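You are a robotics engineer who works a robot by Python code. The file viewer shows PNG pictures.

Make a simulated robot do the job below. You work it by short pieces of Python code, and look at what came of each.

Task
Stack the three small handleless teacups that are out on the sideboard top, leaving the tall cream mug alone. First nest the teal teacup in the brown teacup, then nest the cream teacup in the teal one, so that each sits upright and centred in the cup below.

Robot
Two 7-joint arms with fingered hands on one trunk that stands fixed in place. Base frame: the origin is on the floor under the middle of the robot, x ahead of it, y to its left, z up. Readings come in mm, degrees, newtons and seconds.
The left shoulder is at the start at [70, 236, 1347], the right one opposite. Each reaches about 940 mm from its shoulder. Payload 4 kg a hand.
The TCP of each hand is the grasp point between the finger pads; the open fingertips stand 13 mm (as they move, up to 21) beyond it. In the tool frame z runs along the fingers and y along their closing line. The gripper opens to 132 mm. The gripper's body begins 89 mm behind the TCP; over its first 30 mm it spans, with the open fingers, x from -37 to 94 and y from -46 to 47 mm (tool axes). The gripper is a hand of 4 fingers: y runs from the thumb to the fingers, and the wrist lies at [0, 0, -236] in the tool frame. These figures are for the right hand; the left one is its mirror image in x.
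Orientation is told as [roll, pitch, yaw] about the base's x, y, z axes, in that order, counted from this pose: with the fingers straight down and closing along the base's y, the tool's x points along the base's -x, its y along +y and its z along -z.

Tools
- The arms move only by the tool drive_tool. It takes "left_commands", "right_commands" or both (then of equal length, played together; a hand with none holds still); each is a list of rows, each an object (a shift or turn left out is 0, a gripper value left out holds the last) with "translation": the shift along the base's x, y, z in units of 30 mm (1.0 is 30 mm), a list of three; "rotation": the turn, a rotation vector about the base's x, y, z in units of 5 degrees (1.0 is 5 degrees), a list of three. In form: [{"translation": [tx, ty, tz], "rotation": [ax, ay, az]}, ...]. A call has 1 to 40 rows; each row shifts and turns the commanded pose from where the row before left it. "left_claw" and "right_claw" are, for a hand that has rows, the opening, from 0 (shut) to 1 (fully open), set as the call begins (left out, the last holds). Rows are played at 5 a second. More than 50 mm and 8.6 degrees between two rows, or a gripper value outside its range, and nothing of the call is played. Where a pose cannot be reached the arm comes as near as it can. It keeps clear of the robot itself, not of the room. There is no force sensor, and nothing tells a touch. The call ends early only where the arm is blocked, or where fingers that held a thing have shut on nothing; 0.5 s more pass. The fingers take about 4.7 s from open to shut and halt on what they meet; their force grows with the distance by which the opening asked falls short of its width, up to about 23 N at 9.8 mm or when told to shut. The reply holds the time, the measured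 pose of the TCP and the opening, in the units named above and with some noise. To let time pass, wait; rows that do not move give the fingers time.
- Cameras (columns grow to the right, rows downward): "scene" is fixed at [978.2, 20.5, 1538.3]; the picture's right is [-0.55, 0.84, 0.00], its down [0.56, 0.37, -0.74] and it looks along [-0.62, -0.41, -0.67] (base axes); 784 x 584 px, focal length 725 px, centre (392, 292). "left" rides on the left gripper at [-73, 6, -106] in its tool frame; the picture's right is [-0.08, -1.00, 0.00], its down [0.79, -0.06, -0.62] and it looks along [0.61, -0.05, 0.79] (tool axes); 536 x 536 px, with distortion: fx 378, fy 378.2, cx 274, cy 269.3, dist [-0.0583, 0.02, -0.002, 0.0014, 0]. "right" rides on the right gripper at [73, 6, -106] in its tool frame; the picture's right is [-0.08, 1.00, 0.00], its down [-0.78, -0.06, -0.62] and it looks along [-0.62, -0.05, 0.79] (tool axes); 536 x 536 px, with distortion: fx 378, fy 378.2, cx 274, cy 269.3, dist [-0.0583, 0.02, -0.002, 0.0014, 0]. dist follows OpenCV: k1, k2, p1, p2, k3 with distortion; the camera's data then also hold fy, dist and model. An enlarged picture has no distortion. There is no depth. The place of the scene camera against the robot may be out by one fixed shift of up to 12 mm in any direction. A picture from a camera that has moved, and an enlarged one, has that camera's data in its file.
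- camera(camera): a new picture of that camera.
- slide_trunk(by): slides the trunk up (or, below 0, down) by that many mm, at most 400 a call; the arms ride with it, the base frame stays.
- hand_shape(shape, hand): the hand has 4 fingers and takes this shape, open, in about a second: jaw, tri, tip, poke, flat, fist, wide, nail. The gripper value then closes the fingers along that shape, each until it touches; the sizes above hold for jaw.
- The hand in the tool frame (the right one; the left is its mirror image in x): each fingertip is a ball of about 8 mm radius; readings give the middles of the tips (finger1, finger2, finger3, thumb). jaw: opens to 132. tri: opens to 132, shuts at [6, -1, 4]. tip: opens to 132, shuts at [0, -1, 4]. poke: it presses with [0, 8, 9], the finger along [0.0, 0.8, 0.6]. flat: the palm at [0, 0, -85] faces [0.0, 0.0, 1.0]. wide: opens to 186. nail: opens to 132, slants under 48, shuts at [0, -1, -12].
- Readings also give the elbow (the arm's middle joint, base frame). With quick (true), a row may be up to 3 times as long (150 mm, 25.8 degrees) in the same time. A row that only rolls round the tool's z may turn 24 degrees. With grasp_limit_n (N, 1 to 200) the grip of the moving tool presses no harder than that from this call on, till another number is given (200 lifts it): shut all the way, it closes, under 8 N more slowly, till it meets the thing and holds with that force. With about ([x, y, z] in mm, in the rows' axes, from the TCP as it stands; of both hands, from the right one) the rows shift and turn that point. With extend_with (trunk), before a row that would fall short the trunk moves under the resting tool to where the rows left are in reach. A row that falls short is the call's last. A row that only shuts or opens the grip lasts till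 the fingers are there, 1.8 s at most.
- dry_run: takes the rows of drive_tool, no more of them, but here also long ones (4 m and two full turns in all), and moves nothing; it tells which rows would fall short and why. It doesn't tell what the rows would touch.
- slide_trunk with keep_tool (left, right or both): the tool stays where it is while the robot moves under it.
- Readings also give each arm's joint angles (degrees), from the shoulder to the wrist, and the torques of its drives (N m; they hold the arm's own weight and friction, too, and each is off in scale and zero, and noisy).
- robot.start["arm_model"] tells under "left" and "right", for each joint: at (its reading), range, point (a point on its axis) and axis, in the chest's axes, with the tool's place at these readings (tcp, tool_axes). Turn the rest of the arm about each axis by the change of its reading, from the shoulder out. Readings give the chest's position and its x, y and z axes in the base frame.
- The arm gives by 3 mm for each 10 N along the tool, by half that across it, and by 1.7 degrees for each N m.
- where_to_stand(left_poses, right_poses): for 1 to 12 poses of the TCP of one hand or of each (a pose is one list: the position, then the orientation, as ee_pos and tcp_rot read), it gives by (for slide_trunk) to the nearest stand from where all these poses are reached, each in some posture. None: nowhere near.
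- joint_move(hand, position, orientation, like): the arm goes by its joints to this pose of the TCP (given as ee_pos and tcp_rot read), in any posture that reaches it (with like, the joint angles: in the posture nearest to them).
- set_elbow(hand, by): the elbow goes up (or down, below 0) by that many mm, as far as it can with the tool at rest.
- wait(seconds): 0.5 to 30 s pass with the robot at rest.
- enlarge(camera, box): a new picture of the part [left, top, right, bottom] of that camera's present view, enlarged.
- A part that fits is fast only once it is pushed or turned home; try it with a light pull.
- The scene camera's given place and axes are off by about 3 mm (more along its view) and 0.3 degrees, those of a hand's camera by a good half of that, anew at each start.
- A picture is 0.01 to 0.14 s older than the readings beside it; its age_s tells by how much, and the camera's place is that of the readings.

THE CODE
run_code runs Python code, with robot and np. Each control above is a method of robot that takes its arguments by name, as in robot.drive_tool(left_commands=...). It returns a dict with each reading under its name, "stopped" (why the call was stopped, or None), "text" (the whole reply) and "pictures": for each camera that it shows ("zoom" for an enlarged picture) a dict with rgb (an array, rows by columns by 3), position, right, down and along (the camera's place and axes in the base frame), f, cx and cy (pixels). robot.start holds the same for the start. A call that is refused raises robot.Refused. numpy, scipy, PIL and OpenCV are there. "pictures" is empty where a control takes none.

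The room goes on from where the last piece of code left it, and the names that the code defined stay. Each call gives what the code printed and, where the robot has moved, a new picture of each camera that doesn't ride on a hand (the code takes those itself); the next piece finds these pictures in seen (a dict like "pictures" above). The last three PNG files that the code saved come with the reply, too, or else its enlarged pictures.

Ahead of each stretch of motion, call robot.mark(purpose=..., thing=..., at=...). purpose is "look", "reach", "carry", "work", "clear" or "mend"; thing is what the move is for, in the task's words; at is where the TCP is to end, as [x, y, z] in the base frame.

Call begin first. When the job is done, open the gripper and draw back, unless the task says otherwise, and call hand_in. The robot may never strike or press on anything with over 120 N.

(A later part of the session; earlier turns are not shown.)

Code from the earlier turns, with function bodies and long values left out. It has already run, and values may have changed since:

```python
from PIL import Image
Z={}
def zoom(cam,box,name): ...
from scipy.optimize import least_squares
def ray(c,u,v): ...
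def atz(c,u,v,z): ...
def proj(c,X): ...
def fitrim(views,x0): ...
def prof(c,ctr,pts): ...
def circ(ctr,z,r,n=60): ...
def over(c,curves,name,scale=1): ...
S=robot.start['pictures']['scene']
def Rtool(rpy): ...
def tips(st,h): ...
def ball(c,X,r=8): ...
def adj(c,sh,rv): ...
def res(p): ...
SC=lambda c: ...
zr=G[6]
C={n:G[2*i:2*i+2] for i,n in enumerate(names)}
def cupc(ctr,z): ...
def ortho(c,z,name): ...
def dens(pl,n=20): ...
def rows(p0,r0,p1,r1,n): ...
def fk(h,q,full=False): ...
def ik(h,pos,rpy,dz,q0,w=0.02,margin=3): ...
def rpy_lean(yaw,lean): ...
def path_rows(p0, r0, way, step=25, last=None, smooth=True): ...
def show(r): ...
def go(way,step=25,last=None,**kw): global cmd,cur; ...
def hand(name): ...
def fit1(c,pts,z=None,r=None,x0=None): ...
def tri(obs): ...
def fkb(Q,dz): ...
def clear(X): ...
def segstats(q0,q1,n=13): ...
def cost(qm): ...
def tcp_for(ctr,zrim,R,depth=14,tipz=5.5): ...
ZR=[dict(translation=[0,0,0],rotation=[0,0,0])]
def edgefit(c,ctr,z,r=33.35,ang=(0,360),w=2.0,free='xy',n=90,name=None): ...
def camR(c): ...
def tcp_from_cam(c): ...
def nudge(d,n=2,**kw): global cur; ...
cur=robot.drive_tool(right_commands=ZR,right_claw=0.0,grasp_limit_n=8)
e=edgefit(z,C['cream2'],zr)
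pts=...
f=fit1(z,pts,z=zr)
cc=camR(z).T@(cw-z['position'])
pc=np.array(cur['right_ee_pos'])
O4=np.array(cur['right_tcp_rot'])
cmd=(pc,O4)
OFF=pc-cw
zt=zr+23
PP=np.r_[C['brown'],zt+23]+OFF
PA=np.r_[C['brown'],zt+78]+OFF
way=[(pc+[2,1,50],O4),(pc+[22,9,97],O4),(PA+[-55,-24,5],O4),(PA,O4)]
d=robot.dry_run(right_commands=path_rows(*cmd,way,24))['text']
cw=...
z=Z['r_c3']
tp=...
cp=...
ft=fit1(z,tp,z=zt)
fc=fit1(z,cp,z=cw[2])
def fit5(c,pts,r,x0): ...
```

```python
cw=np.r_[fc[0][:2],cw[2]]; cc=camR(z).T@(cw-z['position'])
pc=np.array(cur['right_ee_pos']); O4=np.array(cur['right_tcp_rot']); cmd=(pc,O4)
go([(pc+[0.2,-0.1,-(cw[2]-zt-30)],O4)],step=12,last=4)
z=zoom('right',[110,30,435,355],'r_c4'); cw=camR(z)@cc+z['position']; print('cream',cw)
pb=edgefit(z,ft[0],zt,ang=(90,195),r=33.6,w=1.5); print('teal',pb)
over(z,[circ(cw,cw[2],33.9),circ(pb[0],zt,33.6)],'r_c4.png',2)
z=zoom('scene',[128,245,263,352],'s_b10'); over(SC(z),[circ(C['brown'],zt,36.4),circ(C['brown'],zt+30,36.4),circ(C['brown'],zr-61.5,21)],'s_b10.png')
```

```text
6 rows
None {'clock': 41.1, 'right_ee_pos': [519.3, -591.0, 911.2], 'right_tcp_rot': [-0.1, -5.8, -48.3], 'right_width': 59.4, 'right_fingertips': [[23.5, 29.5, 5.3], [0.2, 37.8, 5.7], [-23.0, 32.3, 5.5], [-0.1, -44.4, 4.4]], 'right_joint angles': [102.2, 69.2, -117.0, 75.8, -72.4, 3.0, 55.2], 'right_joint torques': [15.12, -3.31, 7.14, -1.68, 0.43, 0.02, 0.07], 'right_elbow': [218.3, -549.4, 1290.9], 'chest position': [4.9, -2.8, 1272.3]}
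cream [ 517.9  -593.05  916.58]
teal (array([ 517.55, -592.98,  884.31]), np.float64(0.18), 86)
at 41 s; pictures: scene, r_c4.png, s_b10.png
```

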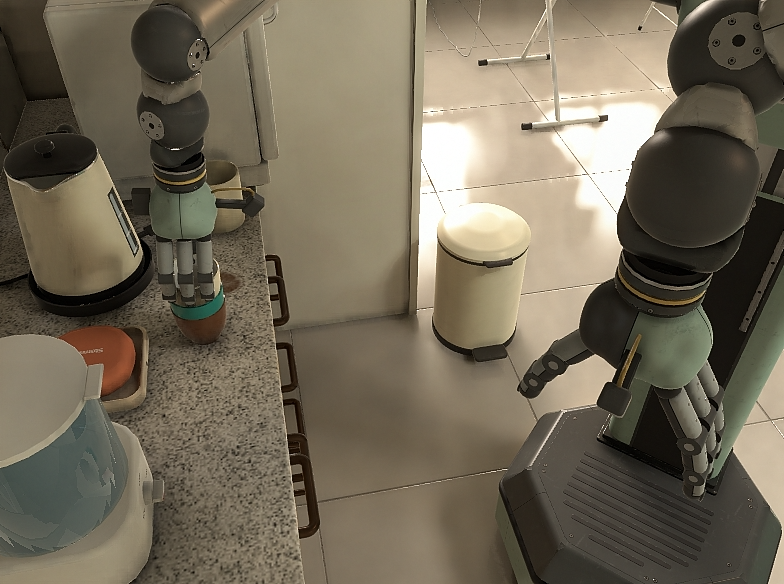

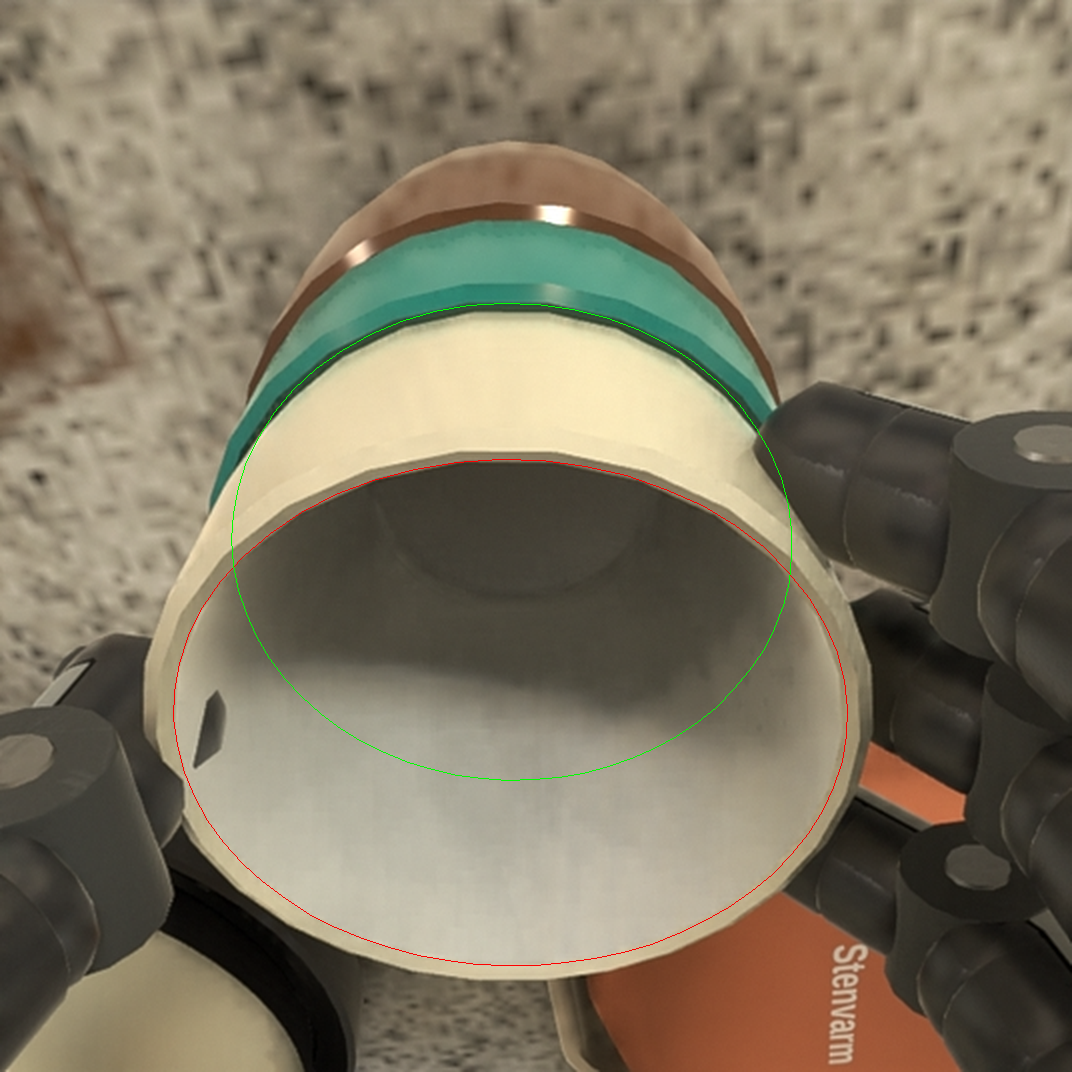

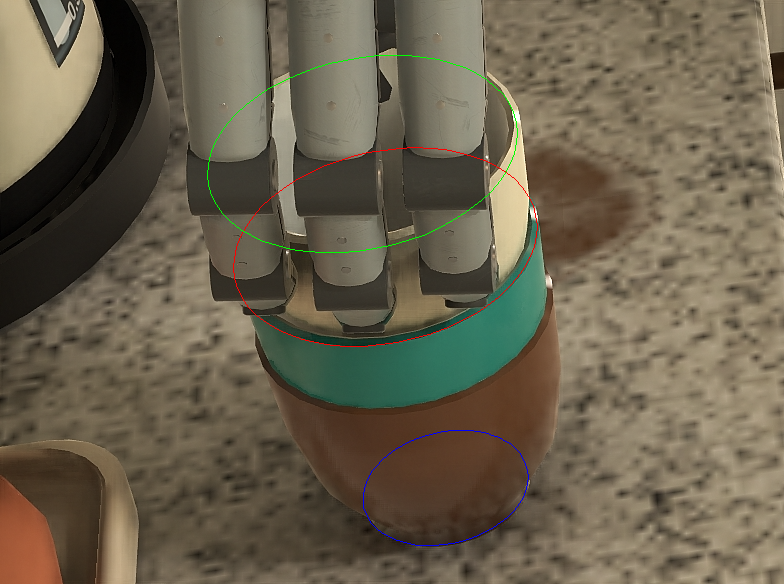

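```python
nudge([0,-0.3,-9.3],3)
z=zoom('right',[110,30,435,355],'r_c5'); cw=camR(z)@cc+z['position']; print('cream',cw)
over(z,[circ(cw,cw[2],33.9),circ(pb[0],zt,33.6)],'r_c5.png',2)
z=zoom('scene',[128,245,263,352],'s_b11'); over(SC(z),[circ(C['brown'],zt,36.4),circ(C['brown'],zt+23,36.4),circ(C['brown'],zr-61.5,21)],'s_b11.png')
```

```text
None {'clock': 42.0, 'right_ee_pos': [519.6, -588.8, 902.8], 'right_tcp_rot': [0.2, -5.9, -48.2], 'right_width': 59.1, 'right_fingertips': [[23.5, 29.5, 5.3], [0.2, 37.8, 5.7], [-23.0, 32.3, 5.5], [-0.1, -44.4, 4.4]], 'right_joint angles': [101.0, 68.9, -117.0, 75.3, -71.2, 3.1, 55.1], 'right_joint torques': [12.84, -2.95, 5.74, -1.57, 0.52, 0.03, 0.03], 'right_elbow': [220.7, -548.1, 1286.3], 'chest position': [3.9, -2.5, 1271.6]}
cream [ 517.2  -592.49  908.29]
at 42 s; pictures: scene, r_c5.png, s_b11.png
```

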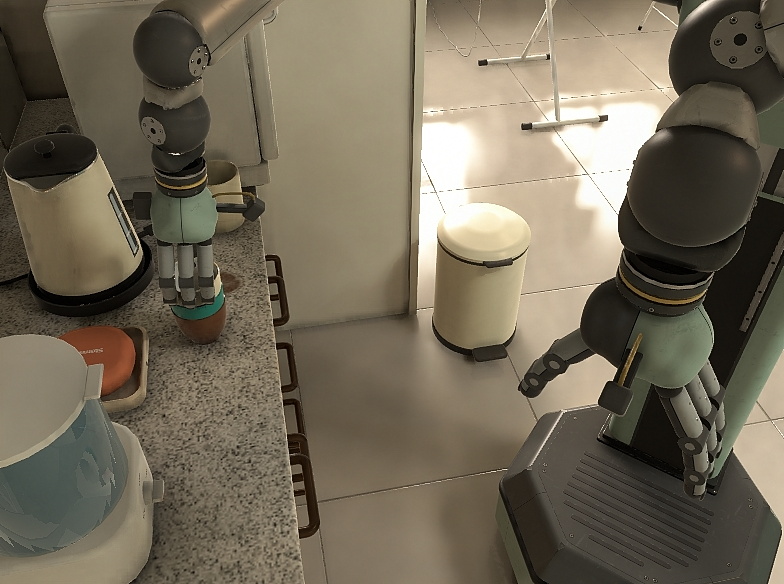

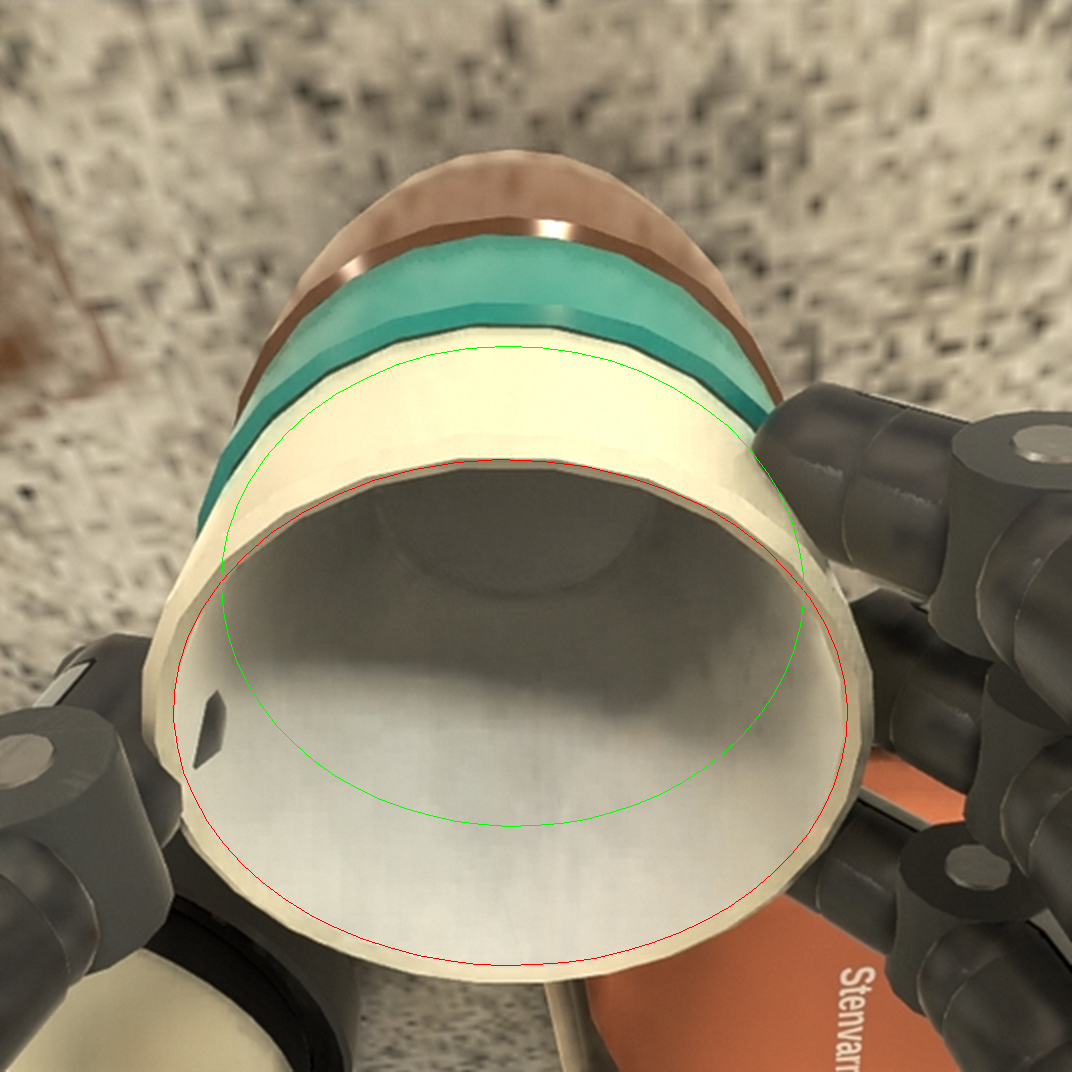

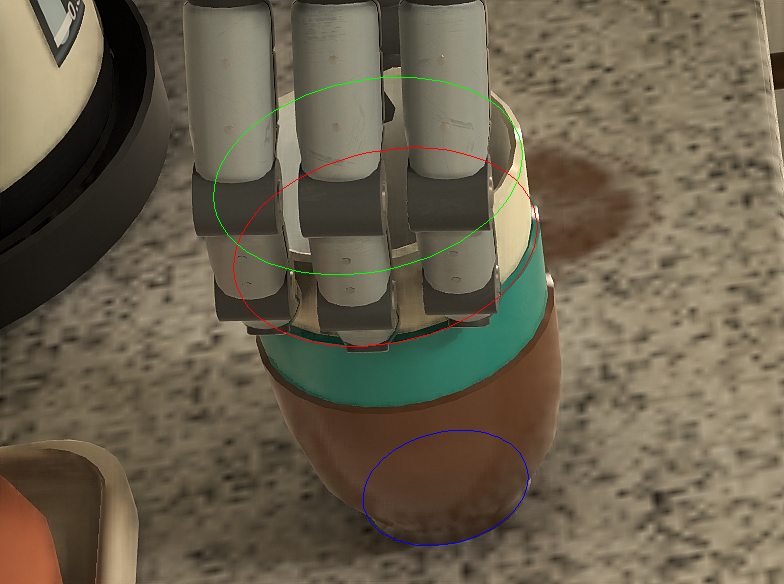

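```python
PEND=[455,-520,1030]
robot.mark(purpose='clear',thing='cream teacup',at=PEND)
cur=robot.drive_tool(right_commands=ZR,right_claw=0.74); show(cur)
z=zoom('right',[110,30,435,355],'r_c6'); over(z,[circ(cw,cw[2],33.9)],'r_c6.png',2)
z=zoom('scene',[128,245,263,352],'s_b12')
cmd=(np.array(cur['right_ee_pos']),np.array(cur['right_tcp_rot']))
way=[(cmd[0]+[-2,2,50],cmd[1]),(PEND,rpy_lean(-48,14))]
print(robot.dry_run(right_commands=path_rows(*cmd,way,26))['text'])
```

```text
None {'clock': 43.8, 'right_ee_pos': [519.2, -590.3, 899.3], 'right_tcp_rot': [0.0, -5.9, -48.3], 'right_width': 98.9, 'right_fingertips': [[22.8, 55.2, 5.3], [-0.1, 56.4, 5.9], [-22.3, 56.4, 5.9], [0.2, -60.4, 4.1]], 'right_joint angles': [100.8, 69.0, -117.0, 75.5, -71.1, 3.0, 55.3], 'right_joint torques': [14.93, -3.01, 7.31, -1.88, 0.29, -0.04, 0.05], 'right_elbow': [223.4, -550.8, 1285.6], 'chest position': [4.2, -2.3, 1271.1]}
right hand would fall short: row 9 (row 9: joint 3, 5 at its end (1 is at the shoulder); short by 3.0 mm and 0.0 degrees; another posture of the arm reaches the last pose; with extend_with the robot looks for a place from which the rows are in reach)
right fingertips at the last pose, as now bent (base frame): [[482.0, -466.0, 1020.0], [498.0, -483.0, 1025.0], [513.0, -499.0, 1030.0], [411.0, -560.0, 1027.0]]
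at 44 s; pictures: scene, r_c6.png, s_b12.png
```

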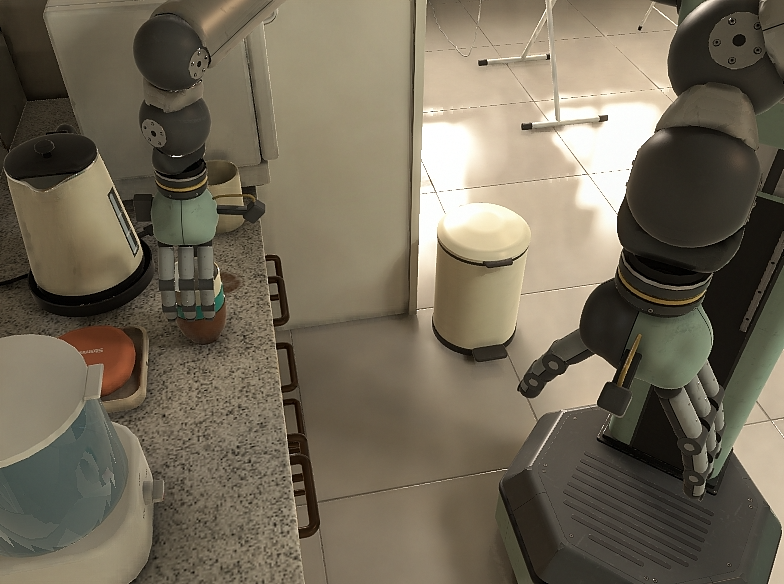

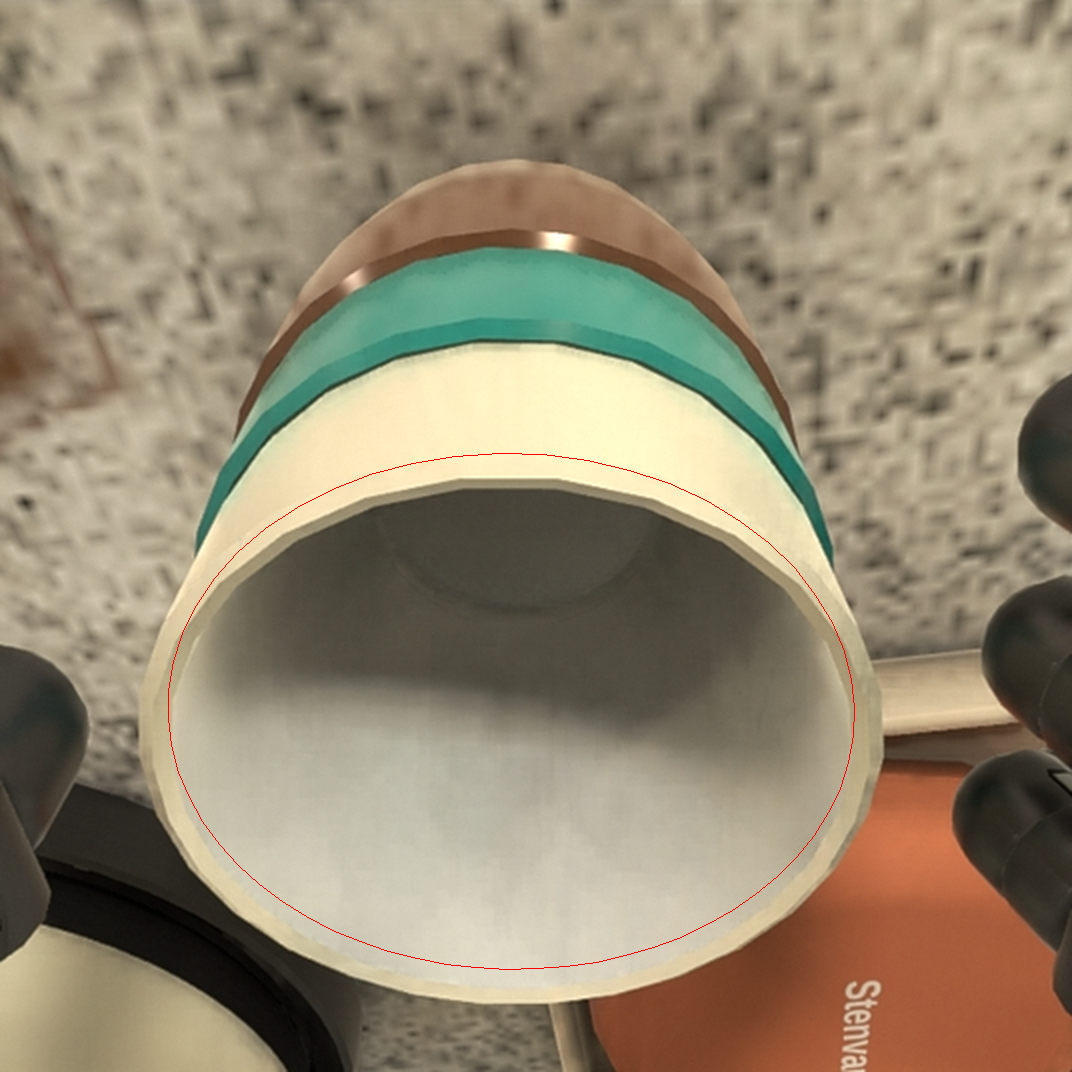

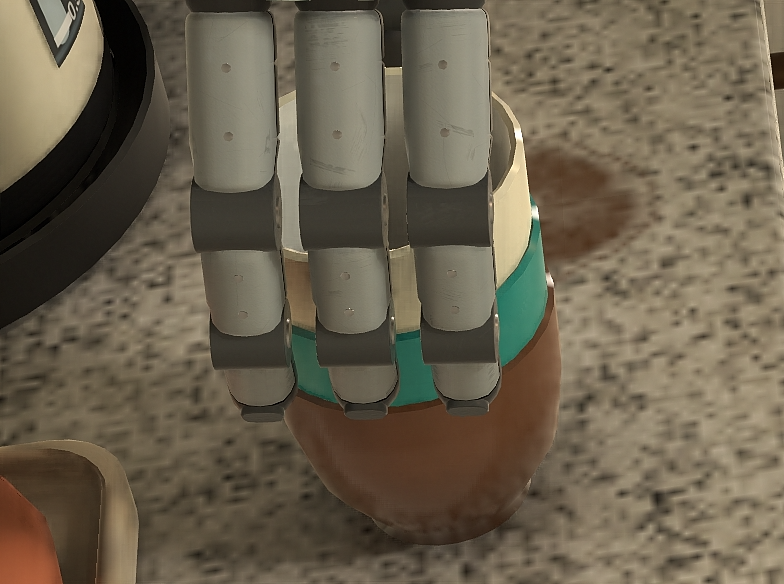

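```python
for PEND,lean in [([440,-505,1010],20),([440,-505,990],22),([450,-515,975],22)]:
    way=[(cmd[0]+[-2,2,50],cmd[1]),(PEND,rpy_lean(-48,lean))]
    d=robot.dry_run(right_commands=path_rows(*cmd,way,26))['text']; print(d[:150])
    if d.startswith('every'):
        robot.mark(purpose='clear',thing='cream teacup',at=PEND)
        go(way,step=26,right_claw=1.0); break
h=hand('hend')
z=zoom('scene',[128,245,263,352],'s_end')
uv=proj(h,np.r_[C['brown'],880])[0]; print(uv)
z=zoom('right',[int(uv[0]-95),int(uv[1]-100),int(uv[0]+95),int(uv[1]+90)],'r_end')
```

```text
right hand would fall short: row 9 (row 9: joint 3, 5 at its end (1 is at the shoulder); short by 8.0 mm and 1.0 degrees; another posture of the arm r
every row is in reach
right fingertips at the last pose, as now bent (base frame): [[468.0, -452.0, 977.0], [483.0, -469.0, 985.0], [497.0, -484.0, 99
9 rows
None {'clock': 46.1, 'right_ee_pos': [439.8, -505.5, 990.5], 'right_tcp_rot': [0.1, -22.0, -47.9], 'right_width': 131.7, 'right_fingertips': [[23.1, 73.5, 6.1], [-0.4, 74.3, 6.0], [-22.3, 74.4, 5.7], [-0.8, -76.2, 3.8]], 'right_joint angles': [142.2, 82.5, -142.9, 122.7, -84.1, -17.6, 85.0], 'right_joint torques': [10.58, -13.24, 6.89, -1.28, 0.21, -0.46, 0.06], 'right_elbow': [129.9, -576.9, 1306.0], 'chest position': [4.9, -1.1, 1271.7]}
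[279.68 209.56]
at 46 s; pictures: scene, hend.png, s_end.png, r_end.png
```

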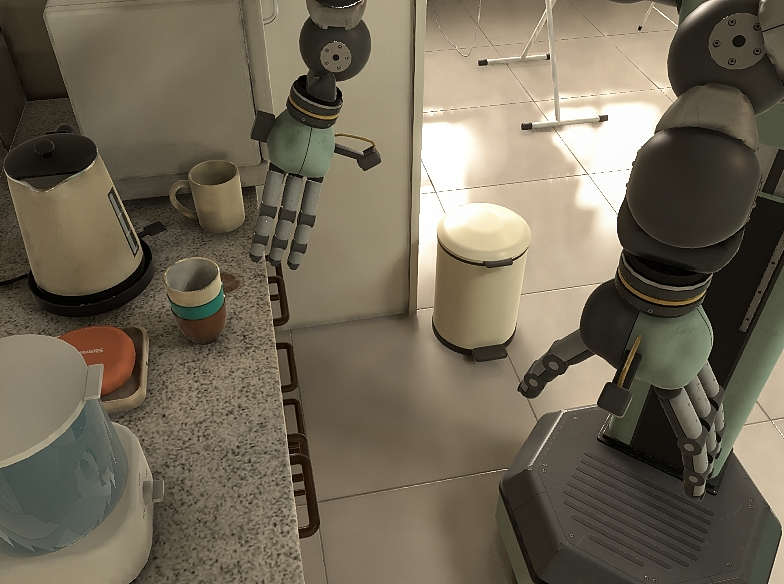

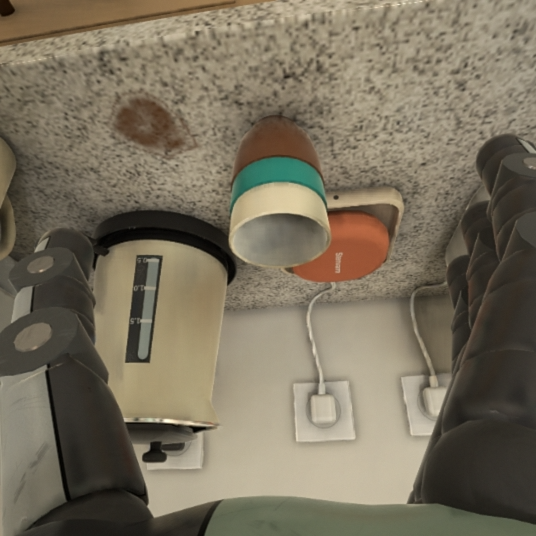

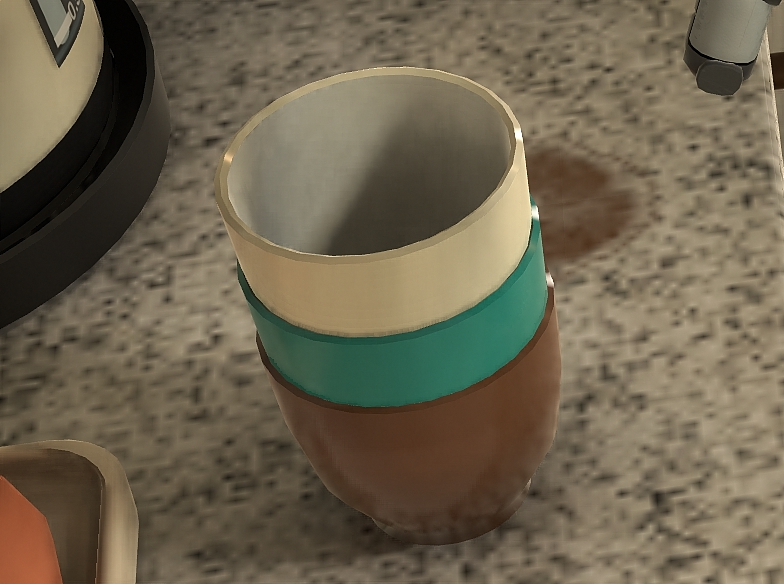

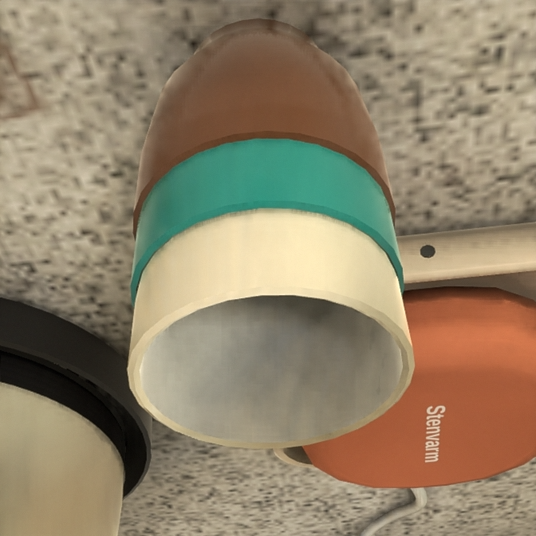

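```python
sp=[(227,185),(238,148),(272,113),(325,87),(395,74),(455,82),(497,105),(511,138),(503,175),(470,215),(420,243),(350,256),(285,248),(242,222)]
z=SC(Z['s_end']); print(fit5(z,sp,33.4,[517,-592,910]),fit1(z,sp,z=910))
over(z,[circ(C['brown'],zr,36.4),circ(C['brown'],zr+23.5,36.4),circ(C['brown'],zr+49,36.4)],'o1.png')
a=S['rgb'].astype(float); b=seen['scene']['rgb'].astype(float)
Image.fromarray(np.hstack([a[:,:320],b[:,:320],np.clip(np.abs(a-b)*3,0,255)[:,:320]]).astype(np.uint8)).save('o2.png')
```

```text
(array([ 519.52, -587.28,  914.77,    0.4 ,   -0.44]), np.float64(0.23)) (array([ 515.97, -592.  ,   33.61]), np.float64(0.27))
at 46 s; pictures: o1.png, o2.png
```

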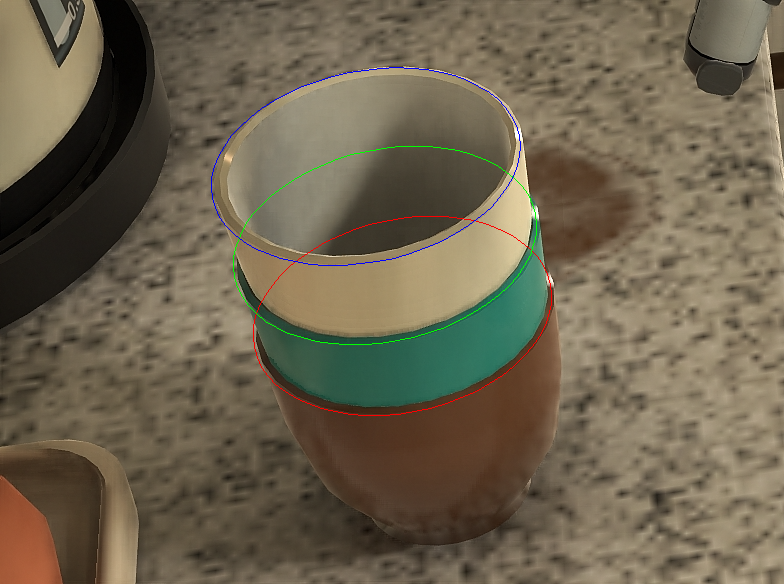

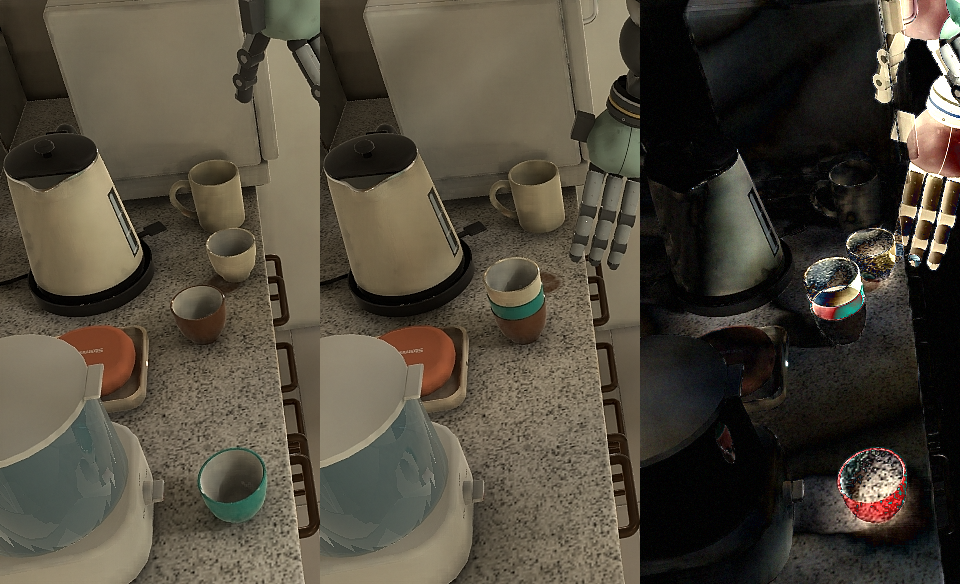

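Request:
hand_in()

```text
Handed in.
```

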